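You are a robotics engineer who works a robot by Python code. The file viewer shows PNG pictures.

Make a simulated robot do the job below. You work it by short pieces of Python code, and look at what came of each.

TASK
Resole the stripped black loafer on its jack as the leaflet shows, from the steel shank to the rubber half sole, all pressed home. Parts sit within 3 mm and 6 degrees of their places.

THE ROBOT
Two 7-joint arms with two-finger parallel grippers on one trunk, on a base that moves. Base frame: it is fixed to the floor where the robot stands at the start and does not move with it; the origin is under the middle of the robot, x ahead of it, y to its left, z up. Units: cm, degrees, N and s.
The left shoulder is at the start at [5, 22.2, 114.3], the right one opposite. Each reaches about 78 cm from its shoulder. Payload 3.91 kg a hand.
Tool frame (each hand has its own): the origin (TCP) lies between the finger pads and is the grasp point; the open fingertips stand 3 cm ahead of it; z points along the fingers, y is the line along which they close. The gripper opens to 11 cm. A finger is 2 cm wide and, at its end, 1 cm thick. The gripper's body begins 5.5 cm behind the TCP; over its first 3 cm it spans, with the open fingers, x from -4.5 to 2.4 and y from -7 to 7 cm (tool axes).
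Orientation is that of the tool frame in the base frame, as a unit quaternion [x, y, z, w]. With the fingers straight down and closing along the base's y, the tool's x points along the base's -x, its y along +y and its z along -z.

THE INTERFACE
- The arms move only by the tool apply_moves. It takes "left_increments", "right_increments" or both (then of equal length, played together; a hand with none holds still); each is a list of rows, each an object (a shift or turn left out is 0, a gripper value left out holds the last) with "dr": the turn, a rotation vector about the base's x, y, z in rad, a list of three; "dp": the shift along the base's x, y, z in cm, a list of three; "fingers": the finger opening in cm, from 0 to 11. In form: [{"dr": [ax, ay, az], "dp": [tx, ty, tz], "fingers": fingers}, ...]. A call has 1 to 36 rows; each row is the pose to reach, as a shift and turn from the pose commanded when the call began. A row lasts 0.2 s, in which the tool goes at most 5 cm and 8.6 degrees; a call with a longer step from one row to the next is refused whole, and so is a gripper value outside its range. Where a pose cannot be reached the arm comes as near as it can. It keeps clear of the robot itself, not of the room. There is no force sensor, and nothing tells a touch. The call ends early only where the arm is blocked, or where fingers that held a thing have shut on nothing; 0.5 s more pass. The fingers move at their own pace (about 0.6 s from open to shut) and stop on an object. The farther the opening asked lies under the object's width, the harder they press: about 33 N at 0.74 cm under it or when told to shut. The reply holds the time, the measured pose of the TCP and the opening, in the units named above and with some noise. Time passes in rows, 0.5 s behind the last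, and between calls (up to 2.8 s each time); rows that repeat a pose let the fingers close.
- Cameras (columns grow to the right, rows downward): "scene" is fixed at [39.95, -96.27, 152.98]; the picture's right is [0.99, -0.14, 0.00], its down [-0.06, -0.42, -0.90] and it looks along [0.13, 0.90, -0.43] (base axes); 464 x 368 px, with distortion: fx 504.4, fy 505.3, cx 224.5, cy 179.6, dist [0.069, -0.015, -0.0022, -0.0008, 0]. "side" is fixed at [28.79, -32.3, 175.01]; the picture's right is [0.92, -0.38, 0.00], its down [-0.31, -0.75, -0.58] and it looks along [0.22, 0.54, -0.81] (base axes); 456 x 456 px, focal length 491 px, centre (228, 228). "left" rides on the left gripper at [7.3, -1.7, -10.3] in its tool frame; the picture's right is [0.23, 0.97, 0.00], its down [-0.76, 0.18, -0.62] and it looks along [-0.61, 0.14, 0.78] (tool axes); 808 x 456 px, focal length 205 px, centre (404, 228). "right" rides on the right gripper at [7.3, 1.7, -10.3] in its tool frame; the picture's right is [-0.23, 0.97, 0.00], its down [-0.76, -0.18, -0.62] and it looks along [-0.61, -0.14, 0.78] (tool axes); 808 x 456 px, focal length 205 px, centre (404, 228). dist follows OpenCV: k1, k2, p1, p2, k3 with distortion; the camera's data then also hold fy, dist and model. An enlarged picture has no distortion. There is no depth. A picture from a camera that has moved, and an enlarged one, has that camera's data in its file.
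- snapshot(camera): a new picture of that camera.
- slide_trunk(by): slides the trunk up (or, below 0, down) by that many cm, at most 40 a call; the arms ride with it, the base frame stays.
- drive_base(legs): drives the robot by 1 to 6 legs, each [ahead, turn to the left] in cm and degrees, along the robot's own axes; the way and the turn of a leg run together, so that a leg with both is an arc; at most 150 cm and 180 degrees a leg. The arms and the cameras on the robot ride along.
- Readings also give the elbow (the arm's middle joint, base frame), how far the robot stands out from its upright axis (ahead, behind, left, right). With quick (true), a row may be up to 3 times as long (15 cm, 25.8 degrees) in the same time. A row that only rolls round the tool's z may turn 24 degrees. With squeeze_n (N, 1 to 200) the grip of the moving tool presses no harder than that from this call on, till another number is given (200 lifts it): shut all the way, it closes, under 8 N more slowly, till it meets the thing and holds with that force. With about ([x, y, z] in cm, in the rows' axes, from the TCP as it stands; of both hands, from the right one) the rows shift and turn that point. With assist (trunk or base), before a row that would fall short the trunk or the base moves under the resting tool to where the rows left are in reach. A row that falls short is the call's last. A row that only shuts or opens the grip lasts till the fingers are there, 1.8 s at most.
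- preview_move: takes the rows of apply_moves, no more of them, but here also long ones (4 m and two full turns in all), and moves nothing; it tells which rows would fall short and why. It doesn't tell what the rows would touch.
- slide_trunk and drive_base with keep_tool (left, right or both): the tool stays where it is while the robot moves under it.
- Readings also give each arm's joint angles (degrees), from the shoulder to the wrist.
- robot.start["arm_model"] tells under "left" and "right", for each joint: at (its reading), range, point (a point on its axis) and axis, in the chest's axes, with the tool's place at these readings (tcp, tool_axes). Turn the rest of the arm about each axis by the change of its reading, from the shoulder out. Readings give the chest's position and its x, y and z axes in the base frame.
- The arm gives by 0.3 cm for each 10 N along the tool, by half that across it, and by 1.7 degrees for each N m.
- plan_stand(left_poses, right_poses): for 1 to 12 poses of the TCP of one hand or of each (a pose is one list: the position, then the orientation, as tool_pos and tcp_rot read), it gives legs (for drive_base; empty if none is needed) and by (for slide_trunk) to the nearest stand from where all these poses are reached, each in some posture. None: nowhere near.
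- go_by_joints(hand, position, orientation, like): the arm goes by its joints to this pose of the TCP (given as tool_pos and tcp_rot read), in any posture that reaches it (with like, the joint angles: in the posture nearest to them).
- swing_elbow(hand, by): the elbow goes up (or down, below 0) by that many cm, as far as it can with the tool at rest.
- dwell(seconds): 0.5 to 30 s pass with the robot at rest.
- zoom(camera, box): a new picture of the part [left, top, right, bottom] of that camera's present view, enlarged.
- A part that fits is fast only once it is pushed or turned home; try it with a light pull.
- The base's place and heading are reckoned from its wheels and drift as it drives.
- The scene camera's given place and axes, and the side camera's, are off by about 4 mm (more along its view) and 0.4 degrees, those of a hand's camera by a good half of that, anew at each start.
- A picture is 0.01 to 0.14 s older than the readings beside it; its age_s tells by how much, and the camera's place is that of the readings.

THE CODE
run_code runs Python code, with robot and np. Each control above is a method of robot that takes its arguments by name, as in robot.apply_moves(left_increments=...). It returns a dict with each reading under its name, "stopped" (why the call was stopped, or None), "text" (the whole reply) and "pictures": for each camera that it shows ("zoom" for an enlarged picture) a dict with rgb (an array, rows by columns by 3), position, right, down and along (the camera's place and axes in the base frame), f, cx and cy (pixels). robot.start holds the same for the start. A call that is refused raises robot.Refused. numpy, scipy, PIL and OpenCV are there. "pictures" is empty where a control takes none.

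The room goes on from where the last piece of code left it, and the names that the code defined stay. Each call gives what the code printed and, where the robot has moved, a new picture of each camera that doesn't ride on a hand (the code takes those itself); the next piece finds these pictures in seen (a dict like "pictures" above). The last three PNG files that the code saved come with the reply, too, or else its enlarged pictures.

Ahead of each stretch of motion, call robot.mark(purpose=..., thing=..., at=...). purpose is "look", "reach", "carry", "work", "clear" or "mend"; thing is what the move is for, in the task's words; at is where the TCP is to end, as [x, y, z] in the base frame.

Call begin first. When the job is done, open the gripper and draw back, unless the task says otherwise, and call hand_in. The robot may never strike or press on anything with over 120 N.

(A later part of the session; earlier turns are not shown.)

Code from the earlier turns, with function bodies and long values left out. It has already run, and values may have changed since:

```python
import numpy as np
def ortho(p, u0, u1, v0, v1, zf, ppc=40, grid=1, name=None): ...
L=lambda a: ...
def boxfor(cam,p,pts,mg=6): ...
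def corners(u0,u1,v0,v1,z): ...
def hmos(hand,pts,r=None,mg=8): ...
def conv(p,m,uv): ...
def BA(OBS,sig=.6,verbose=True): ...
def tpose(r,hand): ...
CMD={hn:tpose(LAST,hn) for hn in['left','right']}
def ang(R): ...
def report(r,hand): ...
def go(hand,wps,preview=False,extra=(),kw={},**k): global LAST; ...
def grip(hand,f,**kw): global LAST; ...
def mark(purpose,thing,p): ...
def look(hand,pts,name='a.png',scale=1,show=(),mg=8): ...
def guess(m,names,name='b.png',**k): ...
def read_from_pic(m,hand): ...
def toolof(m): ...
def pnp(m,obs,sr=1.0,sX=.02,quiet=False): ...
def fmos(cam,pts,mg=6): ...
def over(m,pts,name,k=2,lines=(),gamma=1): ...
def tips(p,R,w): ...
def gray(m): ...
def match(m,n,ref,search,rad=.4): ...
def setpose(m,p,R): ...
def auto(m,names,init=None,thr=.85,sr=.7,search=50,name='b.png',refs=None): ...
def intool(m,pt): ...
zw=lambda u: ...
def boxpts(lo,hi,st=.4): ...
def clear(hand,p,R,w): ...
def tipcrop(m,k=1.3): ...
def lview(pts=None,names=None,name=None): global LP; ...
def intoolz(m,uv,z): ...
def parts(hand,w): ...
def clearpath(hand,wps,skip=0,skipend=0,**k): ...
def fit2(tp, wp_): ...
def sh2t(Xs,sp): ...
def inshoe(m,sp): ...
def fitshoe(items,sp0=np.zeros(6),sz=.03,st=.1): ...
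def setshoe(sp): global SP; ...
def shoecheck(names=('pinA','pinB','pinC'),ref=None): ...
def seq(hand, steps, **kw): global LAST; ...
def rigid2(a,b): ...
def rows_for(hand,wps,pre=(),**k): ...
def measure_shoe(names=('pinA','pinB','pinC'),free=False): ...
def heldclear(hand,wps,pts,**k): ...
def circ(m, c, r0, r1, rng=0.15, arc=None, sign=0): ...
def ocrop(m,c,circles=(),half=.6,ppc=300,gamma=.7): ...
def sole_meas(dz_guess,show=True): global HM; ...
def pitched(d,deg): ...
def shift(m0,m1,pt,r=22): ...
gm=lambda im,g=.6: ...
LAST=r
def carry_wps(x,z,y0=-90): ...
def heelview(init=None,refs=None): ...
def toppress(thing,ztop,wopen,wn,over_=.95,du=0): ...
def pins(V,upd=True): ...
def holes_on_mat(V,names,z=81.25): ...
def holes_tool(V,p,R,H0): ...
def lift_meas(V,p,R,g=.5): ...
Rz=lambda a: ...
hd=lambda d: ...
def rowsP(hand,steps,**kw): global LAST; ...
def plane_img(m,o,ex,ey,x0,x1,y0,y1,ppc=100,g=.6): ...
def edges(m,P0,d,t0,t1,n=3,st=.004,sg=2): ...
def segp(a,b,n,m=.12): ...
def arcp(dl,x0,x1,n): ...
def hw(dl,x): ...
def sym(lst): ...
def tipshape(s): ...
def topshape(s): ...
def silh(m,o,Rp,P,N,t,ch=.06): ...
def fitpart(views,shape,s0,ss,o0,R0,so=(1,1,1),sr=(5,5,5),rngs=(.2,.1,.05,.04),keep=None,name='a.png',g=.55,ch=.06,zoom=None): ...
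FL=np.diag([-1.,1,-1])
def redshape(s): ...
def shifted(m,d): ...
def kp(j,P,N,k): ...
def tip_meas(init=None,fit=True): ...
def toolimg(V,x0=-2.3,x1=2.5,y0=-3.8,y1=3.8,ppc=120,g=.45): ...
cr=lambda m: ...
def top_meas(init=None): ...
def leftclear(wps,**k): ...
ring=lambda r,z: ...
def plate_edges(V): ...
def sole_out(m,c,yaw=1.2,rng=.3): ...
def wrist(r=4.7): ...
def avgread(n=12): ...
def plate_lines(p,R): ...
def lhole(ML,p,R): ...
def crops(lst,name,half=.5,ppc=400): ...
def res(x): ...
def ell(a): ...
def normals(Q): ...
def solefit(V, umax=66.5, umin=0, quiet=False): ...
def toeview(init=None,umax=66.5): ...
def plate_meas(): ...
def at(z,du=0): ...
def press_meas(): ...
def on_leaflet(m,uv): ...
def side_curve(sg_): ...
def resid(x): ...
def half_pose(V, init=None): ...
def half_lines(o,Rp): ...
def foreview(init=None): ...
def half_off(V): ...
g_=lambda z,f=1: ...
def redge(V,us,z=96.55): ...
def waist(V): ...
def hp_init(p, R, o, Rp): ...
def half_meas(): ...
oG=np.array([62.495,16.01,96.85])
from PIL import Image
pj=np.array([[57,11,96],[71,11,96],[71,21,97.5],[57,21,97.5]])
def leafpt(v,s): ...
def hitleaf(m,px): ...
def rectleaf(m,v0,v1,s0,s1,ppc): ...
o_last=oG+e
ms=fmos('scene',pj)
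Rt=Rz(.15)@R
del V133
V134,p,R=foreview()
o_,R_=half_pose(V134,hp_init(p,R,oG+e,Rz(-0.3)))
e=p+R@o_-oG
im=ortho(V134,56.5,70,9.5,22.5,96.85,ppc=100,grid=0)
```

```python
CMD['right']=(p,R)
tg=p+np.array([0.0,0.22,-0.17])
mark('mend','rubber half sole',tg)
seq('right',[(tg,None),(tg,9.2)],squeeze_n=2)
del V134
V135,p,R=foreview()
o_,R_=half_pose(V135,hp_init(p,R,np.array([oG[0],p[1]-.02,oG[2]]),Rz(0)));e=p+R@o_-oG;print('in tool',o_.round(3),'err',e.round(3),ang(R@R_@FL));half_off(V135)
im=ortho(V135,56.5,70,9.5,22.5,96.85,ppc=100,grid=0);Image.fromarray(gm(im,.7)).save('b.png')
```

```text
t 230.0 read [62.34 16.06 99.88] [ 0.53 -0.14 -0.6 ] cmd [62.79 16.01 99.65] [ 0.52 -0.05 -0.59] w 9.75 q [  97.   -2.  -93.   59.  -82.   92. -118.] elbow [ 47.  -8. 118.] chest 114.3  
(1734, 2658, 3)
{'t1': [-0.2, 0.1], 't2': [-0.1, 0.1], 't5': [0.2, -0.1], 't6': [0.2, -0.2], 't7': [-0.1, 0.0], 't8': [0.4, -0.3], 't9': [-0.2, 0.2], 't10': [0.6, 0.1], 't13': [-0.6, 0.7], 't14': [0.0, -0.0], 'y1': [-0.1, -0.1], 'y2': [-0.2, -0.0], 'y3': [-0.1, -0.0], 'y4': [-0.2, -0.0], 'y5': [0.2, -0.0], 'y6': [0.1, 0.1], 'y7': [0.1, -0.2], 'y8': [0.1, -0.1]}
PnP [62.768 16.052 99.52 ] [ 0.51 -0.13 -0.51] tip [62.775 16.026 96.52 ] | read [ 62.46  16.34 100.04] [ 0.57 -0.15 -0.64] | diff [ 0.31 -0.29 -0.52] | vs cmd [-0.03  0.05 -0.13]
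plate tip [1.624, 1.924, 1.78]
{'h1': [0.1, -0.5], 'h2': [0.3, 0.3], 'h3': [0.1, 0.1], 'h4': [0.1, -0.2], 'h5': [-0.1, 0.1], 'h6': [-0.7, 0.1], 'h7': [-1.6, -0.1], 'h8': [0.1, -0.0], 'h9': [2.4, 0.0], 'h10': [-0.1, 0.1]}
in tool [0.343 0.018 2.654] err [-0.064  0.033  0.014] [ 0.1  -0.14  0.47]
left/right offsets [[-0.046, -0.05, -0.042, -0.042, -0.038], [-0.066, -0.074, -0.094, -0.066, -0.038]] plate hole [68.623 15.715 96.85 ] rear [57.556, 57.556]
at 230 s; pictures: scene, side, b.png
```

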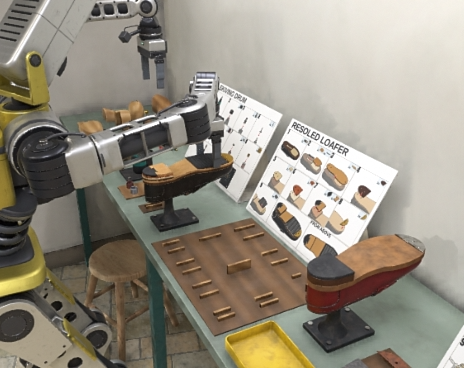

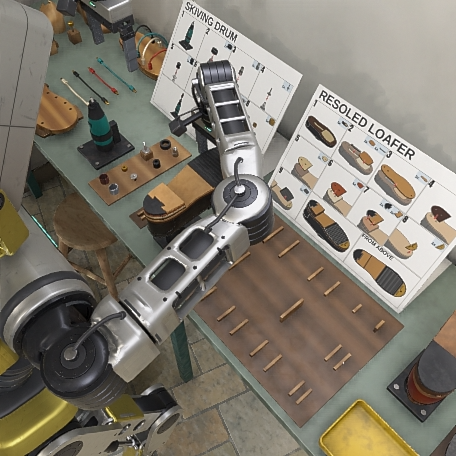

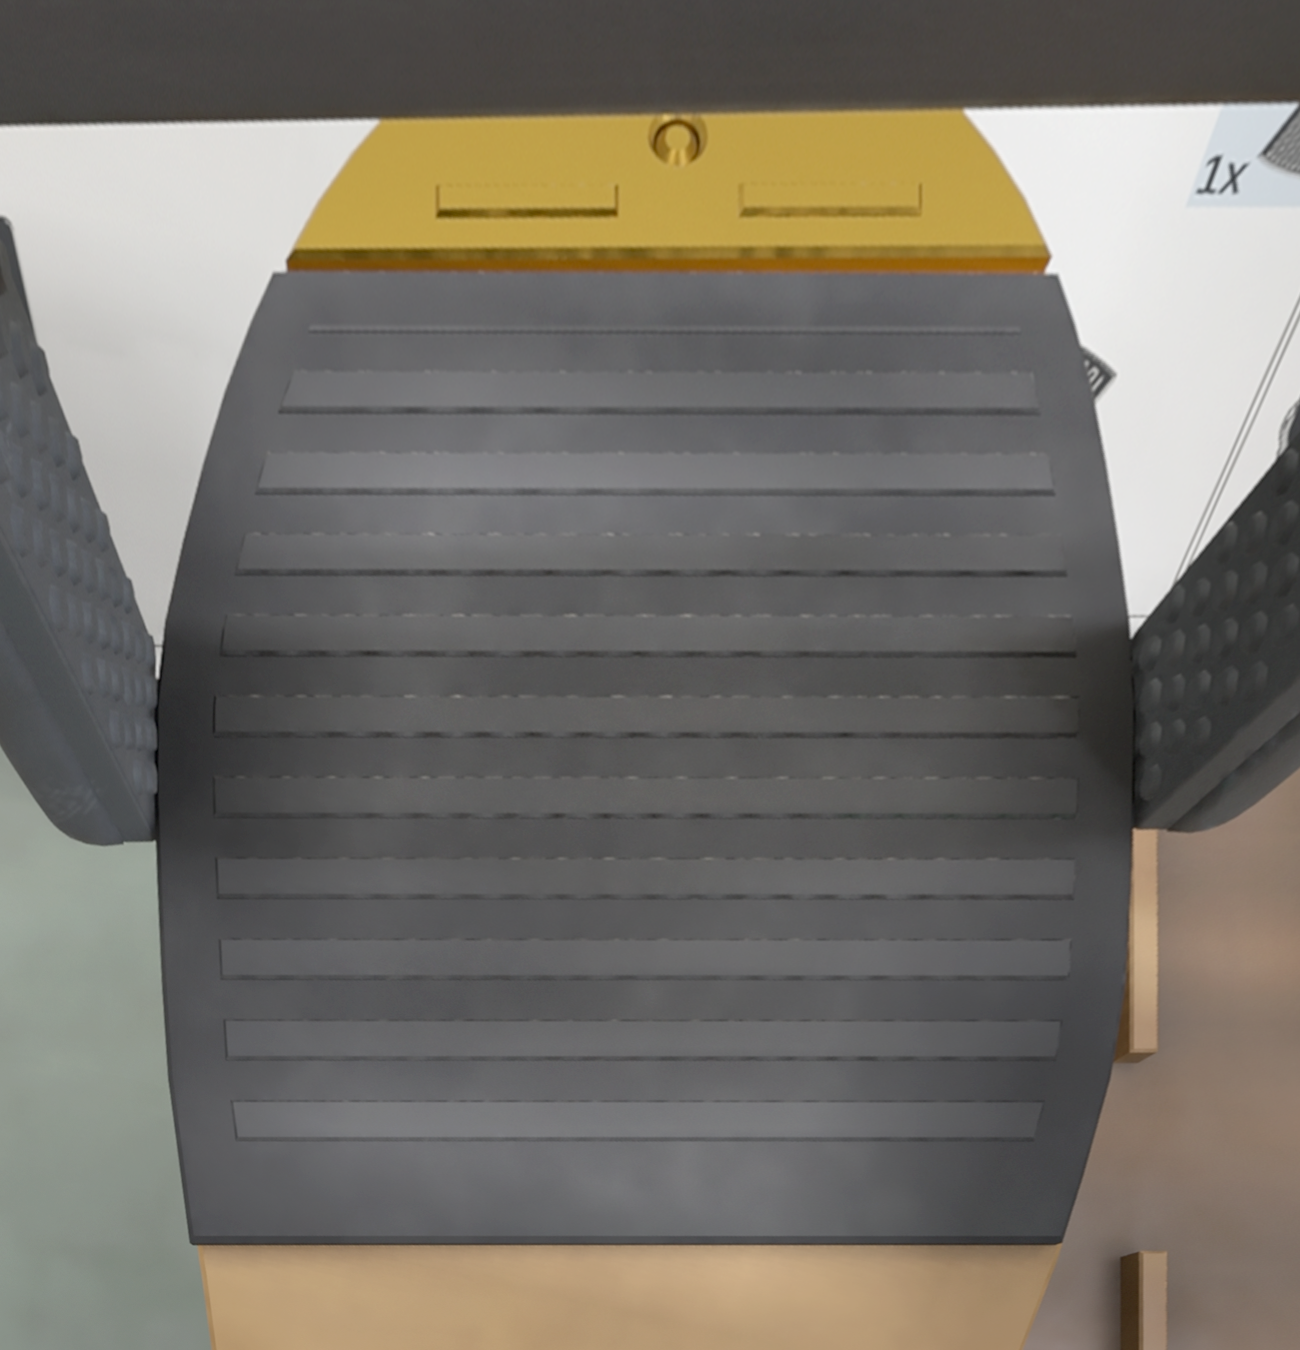

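```python
CMD['right']=(p,R)
q=np.array([62.5,16.1,0.])
mark('work','rubber half sole',np.array([62.45,16.05,99.85]))
seq('right',[(p,10.7),(np.array([p[0]-.05,p[1]+.05,100.1]),None),(at(100.6),None)])
del V135
V136,p,R=foreview()
o_,R_=half_pose(V136,hp_init(p,R,oG+e,Rz(0)));e=p+R@o_-oG;print('in tool',o_.round(3),'err',e.round(3),ang(R@R_@FL));half_off(V136)
imA=ortho(V136,56.5,70.5,9.5,22.5,96.85,ppc=100,grid=0);Image.fromarray(gm(imA,.7)).save('b.png')
msA=fmos('scene',pj)
```

```text
t 231.3 read [ 62.08  16.22 101.15] [ 0.53 -0.14 -0.6 ] cmd [ 62.5  16.1 100.6] [ 0.51 -0.13 -0.51] w 10.74 q [  98.   -2.  -92.   59.  -82.   93. -118.] elbow [ 47.  -8. 118.] chest 114.3  
(1689, 2501, 3)
{'t1': [-0.1, -0.0], 't2': [0.2, -0.0], 't5': [0.1, 0.1], 't6': [0.1, 0.0], 't7': [-0.1, 0.1], 't8': [0.1, 0.0], 't9': [-0.1, 0.1], 't10': [0.2, -0.1], 't13': [0.0, 0.4], 't14': [0.0, 0.1], 'y1': [-0.0, -0.0], 'y2': [-0.1, 0.0], 'y3': [-0.1, 0.1], 'y4': [0.2, 0.1], 'y5': [0.1, -0.0], 'y6': [0.1, 0.1], 'y7': [-1.2, -1.7], 'y8': [0.2, -0.1]}
PnP [ 62.5    16.079 100.66 ] [ 0.49 -0.12 -0.5 ] tip [62.506 16.053 97.66 ] | read [ 62.05  16.16 101.16] [ 0.6  -0.16 -0.63] | diff [ 0.45 -0.08 -0.5 ] | vs cmd [-0.   -0.02  0.06]
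plate tip [1.416, 1.576, 1.416]
{'h1': [-0.2, -0.4], 'h2': [0.5, 0.2], 'h3': [0.1, 0.3], 'h4': [-0.1, -0.0], 'h5': [2.0, -0.2], 'h6': [-1.1, 0.3], 'h7': [-1.0, -0.1], 'h8': [-0.2, 0.2], 'h9': [1.9, -0.1], 'h10': [-0.4, -0.1]}
in tool [ 0.086 -0.001  3.812] err [-0.073  0.035 -0.002] [0.13 0.16 0.43]
left/right offsets [[-0.05, -0.054, -0.046, -0.05, -0.05], [-0.062, -0.062, -0.062, -0.054, -0.05]] plate hole [68.629 15.727 96.85 ] rear [57.548, 57.548]
at 231 s; pictures: scene, side, b.png
```

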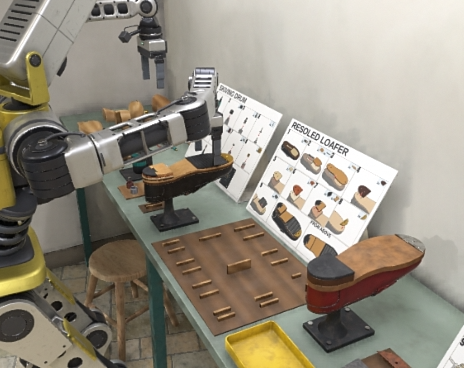

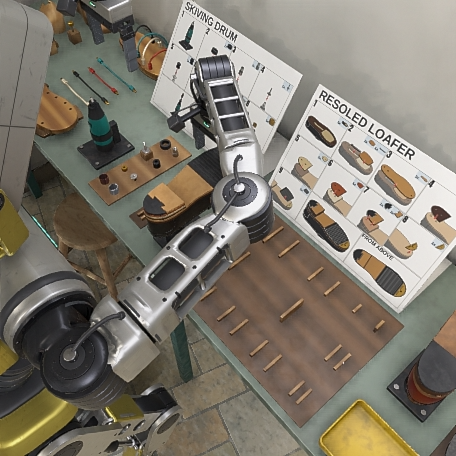

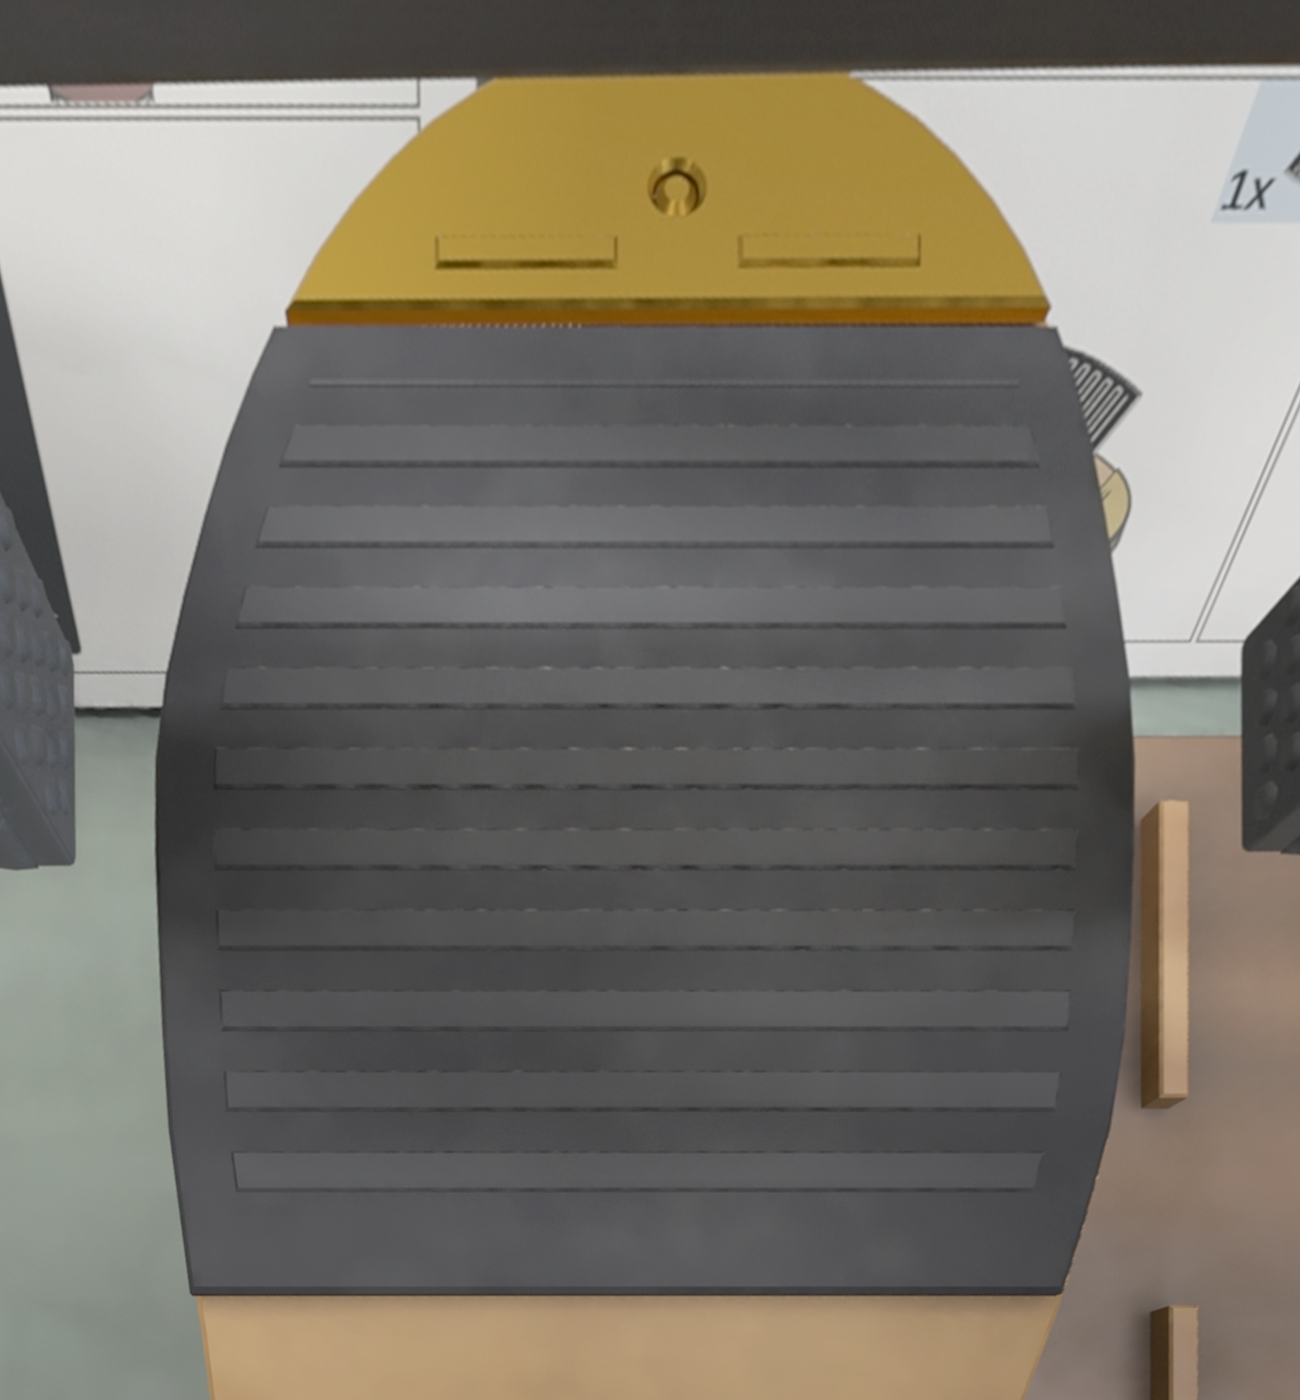

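```python
CMD['right']=(p,R)
q=np.array([62.48,16.03,0.]);zc=99.85
mark('work','rubber half sole',at(zc))
seq('right',[(p,3.6),(at(100.2),None),(at(zc),None),(at(zc-.4),None),(at(zc-.8),None),(at(zc-1.1),None),(at(zc-1.22),None)],squeeze_n=200)
print(tpose(LAST,'right')[0])
seq('right',[(at(zc-.6),None),(at(zc+.05),None),(at(zc+.5),None)])
del V136
V137,p,R=foreview()
o_,R_=half_pose(V137,hp_init(p,R,oG+e,Rz(0)));e=p+R@o_-oG;print('in tool',o_.round(3),'err',e.round(3),ang(R@R_@FL));half_off(V137)
imB=ortho(V137,56.5,70.5,9.5,22.5,96.85,ppc=100,grid=0);Image.fromarray(gm(imB,.7)).save('b.png')
msB=fmos('scene',pj);over(msB,[],'a.png',4,gamma=.6)
```

```text
t 233.3 read [ 62.09  16.04 100.25] [ 0.55 -0.32 -0.17] cmd [62.48 16.03 98.63] [ 0.49 -0.12 -0.5 ] w 3.61 q [  98.   -2.  -92.   60.  -83.   92. -118.] elbow [ 47.  -9. 118.] chest 114.37  
[ 62.09012827  16.03763298 100.25      ]
t 234.3 read [ 61.96  16.09 100.69] [ 0.66 -0.14 -0.6 ] cmd [ 62.48  16.03 100.35] [ 0.49 -0.12 -0.5 ] w 3.65 q [  98.   -2.  -92.   60.  -82.   92. -118.] elbow [ 47.  -8. 118.] chest 114.4  
(1711, 2547, 3)
{'t1': [0.0, 0.0], 't2': [0.1, 0.1], 't5': [0.1, -0.0], 't6': [0.1, -0.1], 't7': [-0.1, 0.0], 't8': [0.2, 0.0], 't9': [-0.1, 0.3], 't10': [0.3, -0.2], 't13': [-0.1, 0.4], 't14': [-0.1, 0.2], 'y1': [-0.2, 0.0], 'y2': [-0.1, -0.0], 'y3': [-0.1, -0.1], 'y4': [-0.1, 0.1], 'y5': [0.1, -0.0], 'y6': [0.0, -0.1], 'y7': [0.1, -0.2], 'y8': [0.1, -0.1]}
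PnP [ 62.356  15.979 100.209] [ 0.53 -0.1  -0.48] tip [62.362 15.954 97.209] | read [ 62.1   16.22 100.91] [ 0.55 -0.12 -0.56] | diff [ 0.25 -0.24 -0.7 ] | vs cmd [-0.12 -0.05 -0.14]
plate tip [1.492, 1.624, 1.584]
{'h1': [0.7, -0.5], 'h2': [-0.3, 0.2], 'h4': [-0.4, 0.6], 'h5': [0.1, 0.3], 'h7': [-1.0, -0.1], 'h8': [-0.4, 0.4], 'h10': [4.6, -1.2]}
in tool [-0.047  0.09   3.344] err [-0.087  0.032  0.014] [0.19 0.31 0.48]
left/right offsets [[-0.054, -0.058, -0.05, -0.05, -0.05], [-0.066, -0.07, -0.146, -0.086, -0.058]] plate hole [68.635 15.724 96.85 ] rear [57.544, 57.54]
at 234 s; pictures: scene, side, b.png, a.png
```

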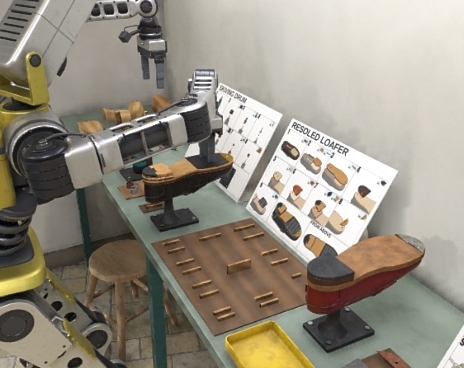

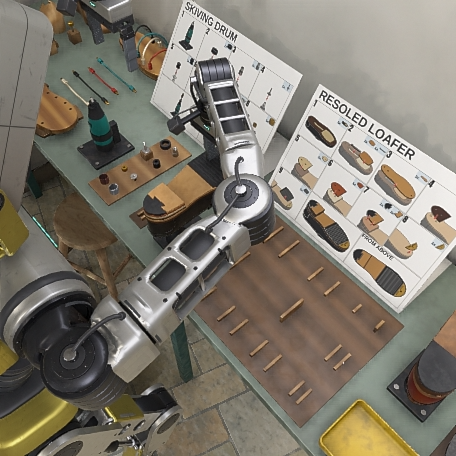

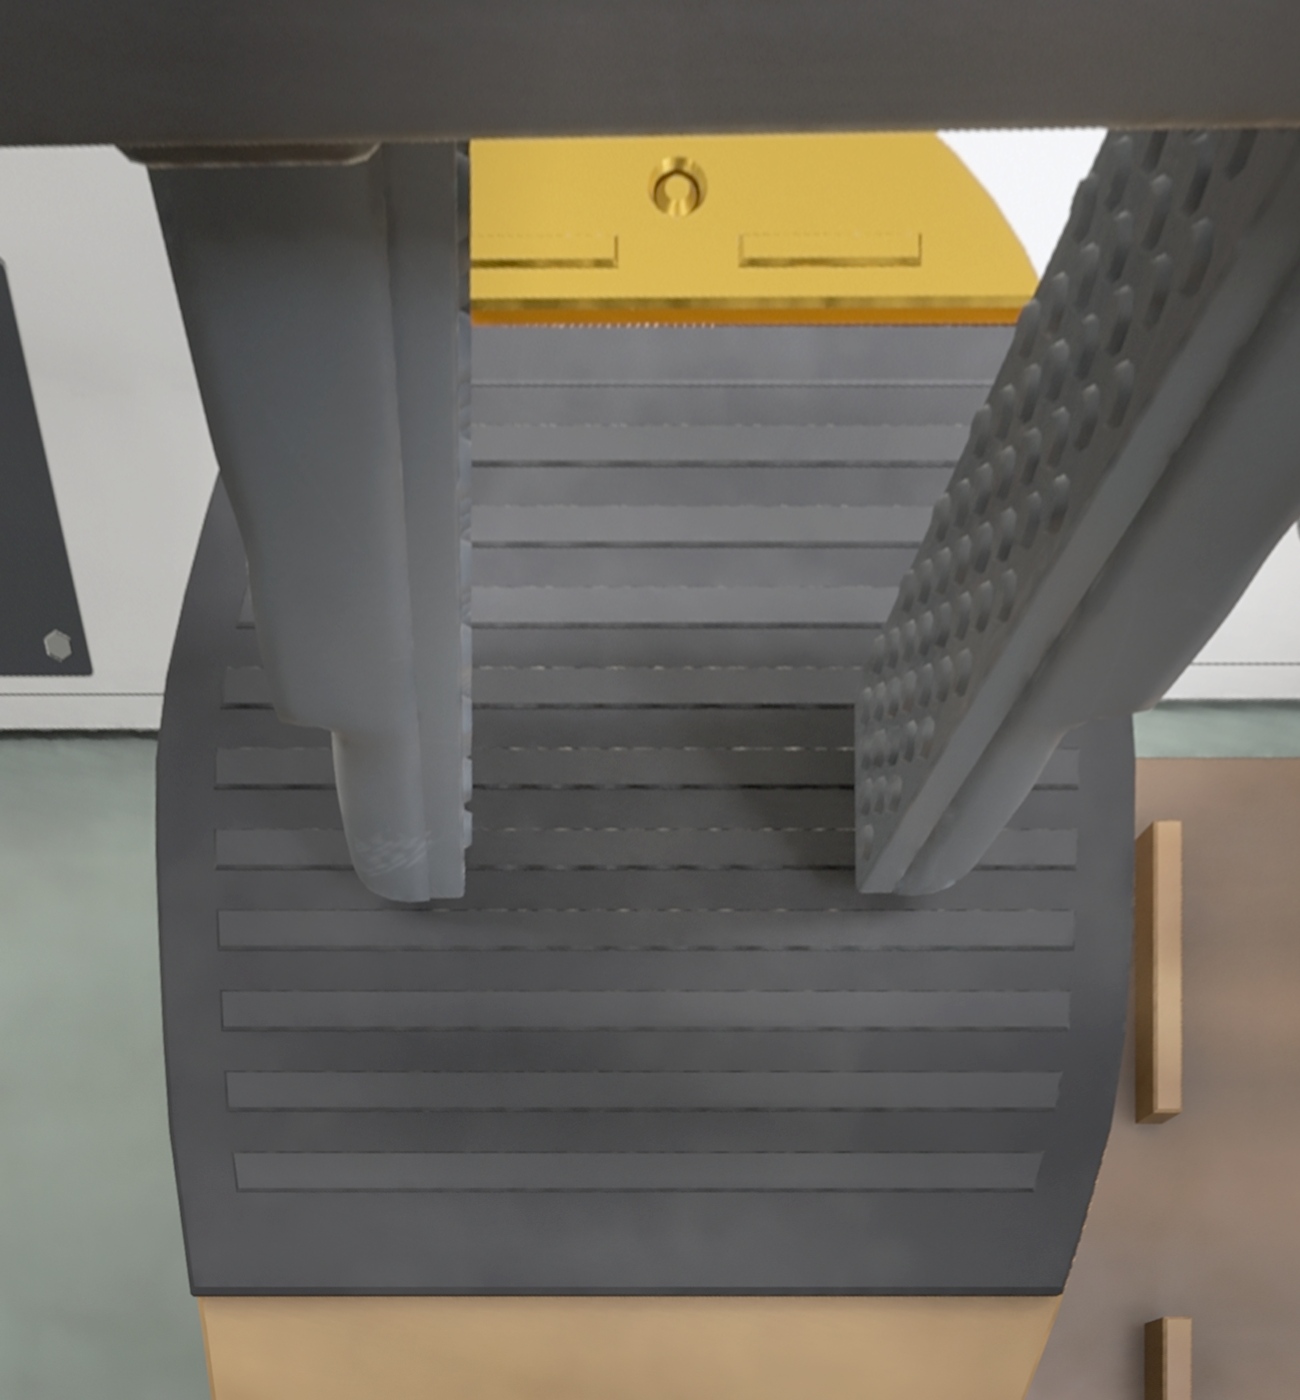

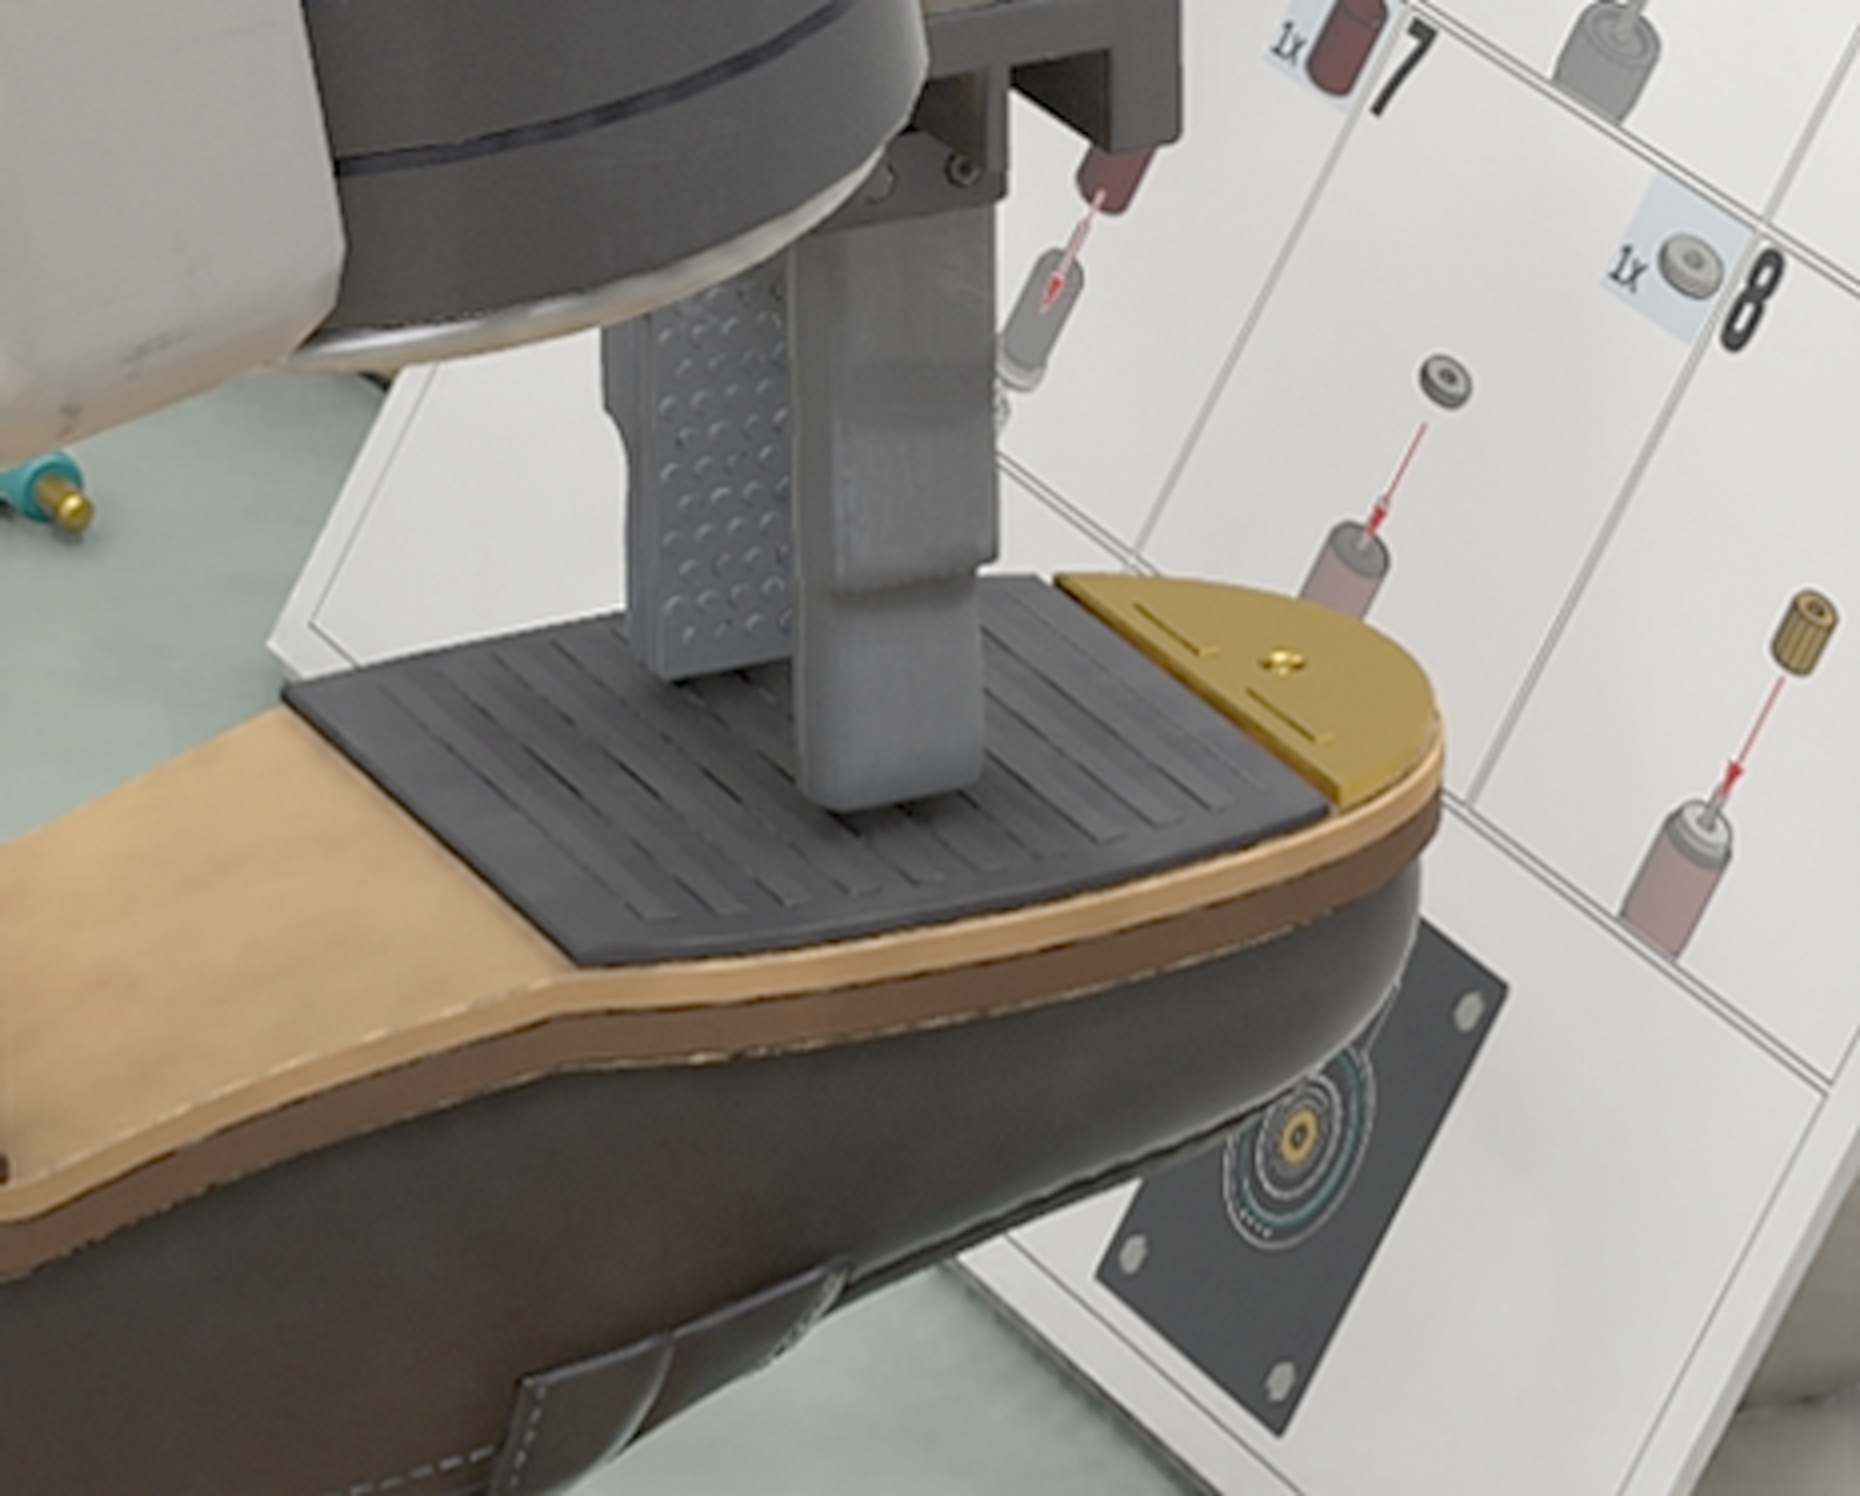

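```python
CMD['right']=(p,R)
path=[(np.array([62.2,15.8,104.]),R,None),(np.array([59.,11.,114.]),R,10.)]
print(go('right',path,preview=True))
```

```text
7 every row is in reach
{'stopped': None, 'text': 'every row is in reach', 'every row is in reach': '', 'pictures': {}}
at 234 s; pictures: scene, side
```

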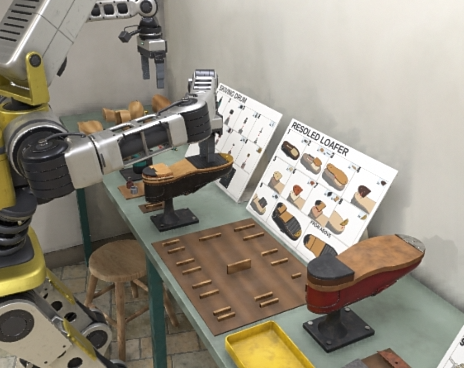

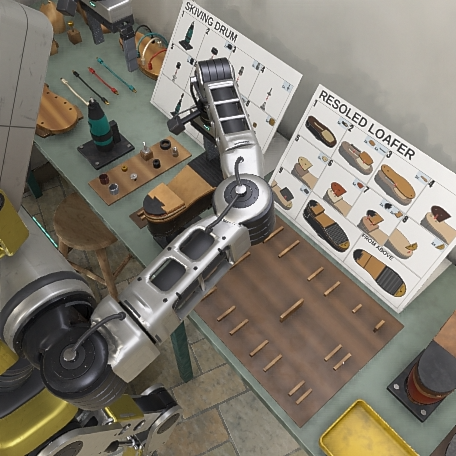

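```python
path=[(np.array([62.2,15.8,104.]),R,None),(np.array([58.5,10.5,115.]),R,10.)]
assert 'every row' in go('right',path,preview=True)['text']
mark('clear','black loafer',path[-1][0])
go('right',path)
del V137
pa=np.array([[42,10,88],[72,10,88],[72,22,98],[42,22,98]])
ms=fmos('scene',pa);print(ms['rgb'].shape);over(ms,[],'a.png',max(1,1990//ms['rgb'].shape[1]),gamma=.7)
md=fmos('side',pa);print(md['rgb'].shape);over(md,[],'b.png',max(1,1990//md['rgb'].shape[1]),gamma=.7)
pt=np.array([[42,10,96],[72,10,96],[72,22,96],[42,22,96]])
VF=look('right',pt,name=None);print(VF['rgb'].shape)
im=ortho(VF,42,72,9.5,22.5,96.85,ppc=62,grid=0);Image.fromarray(np.rot90(gm(im,.8),-1)).save('c.png')
```

```text
7 every row is in reach
t 236.0 read [ 58.11  10.64 115.58] [ 0.55 -0.3  -0.28] cmd [ 58.5  10.5 115. ] [ 0.53 -0.1  -0.48] w 9.98 q [ 115.    8.  -88.   69.  -68.  104. -116.] elbow [ 45. -14. 127.] chest 114.42  
(486, 764, 3)
(862, 946, 3)
(1344, 923, 3)
(1344, 923, 3)
at 236 s; pictures: scene, side, a.png, b.png, c.png
```

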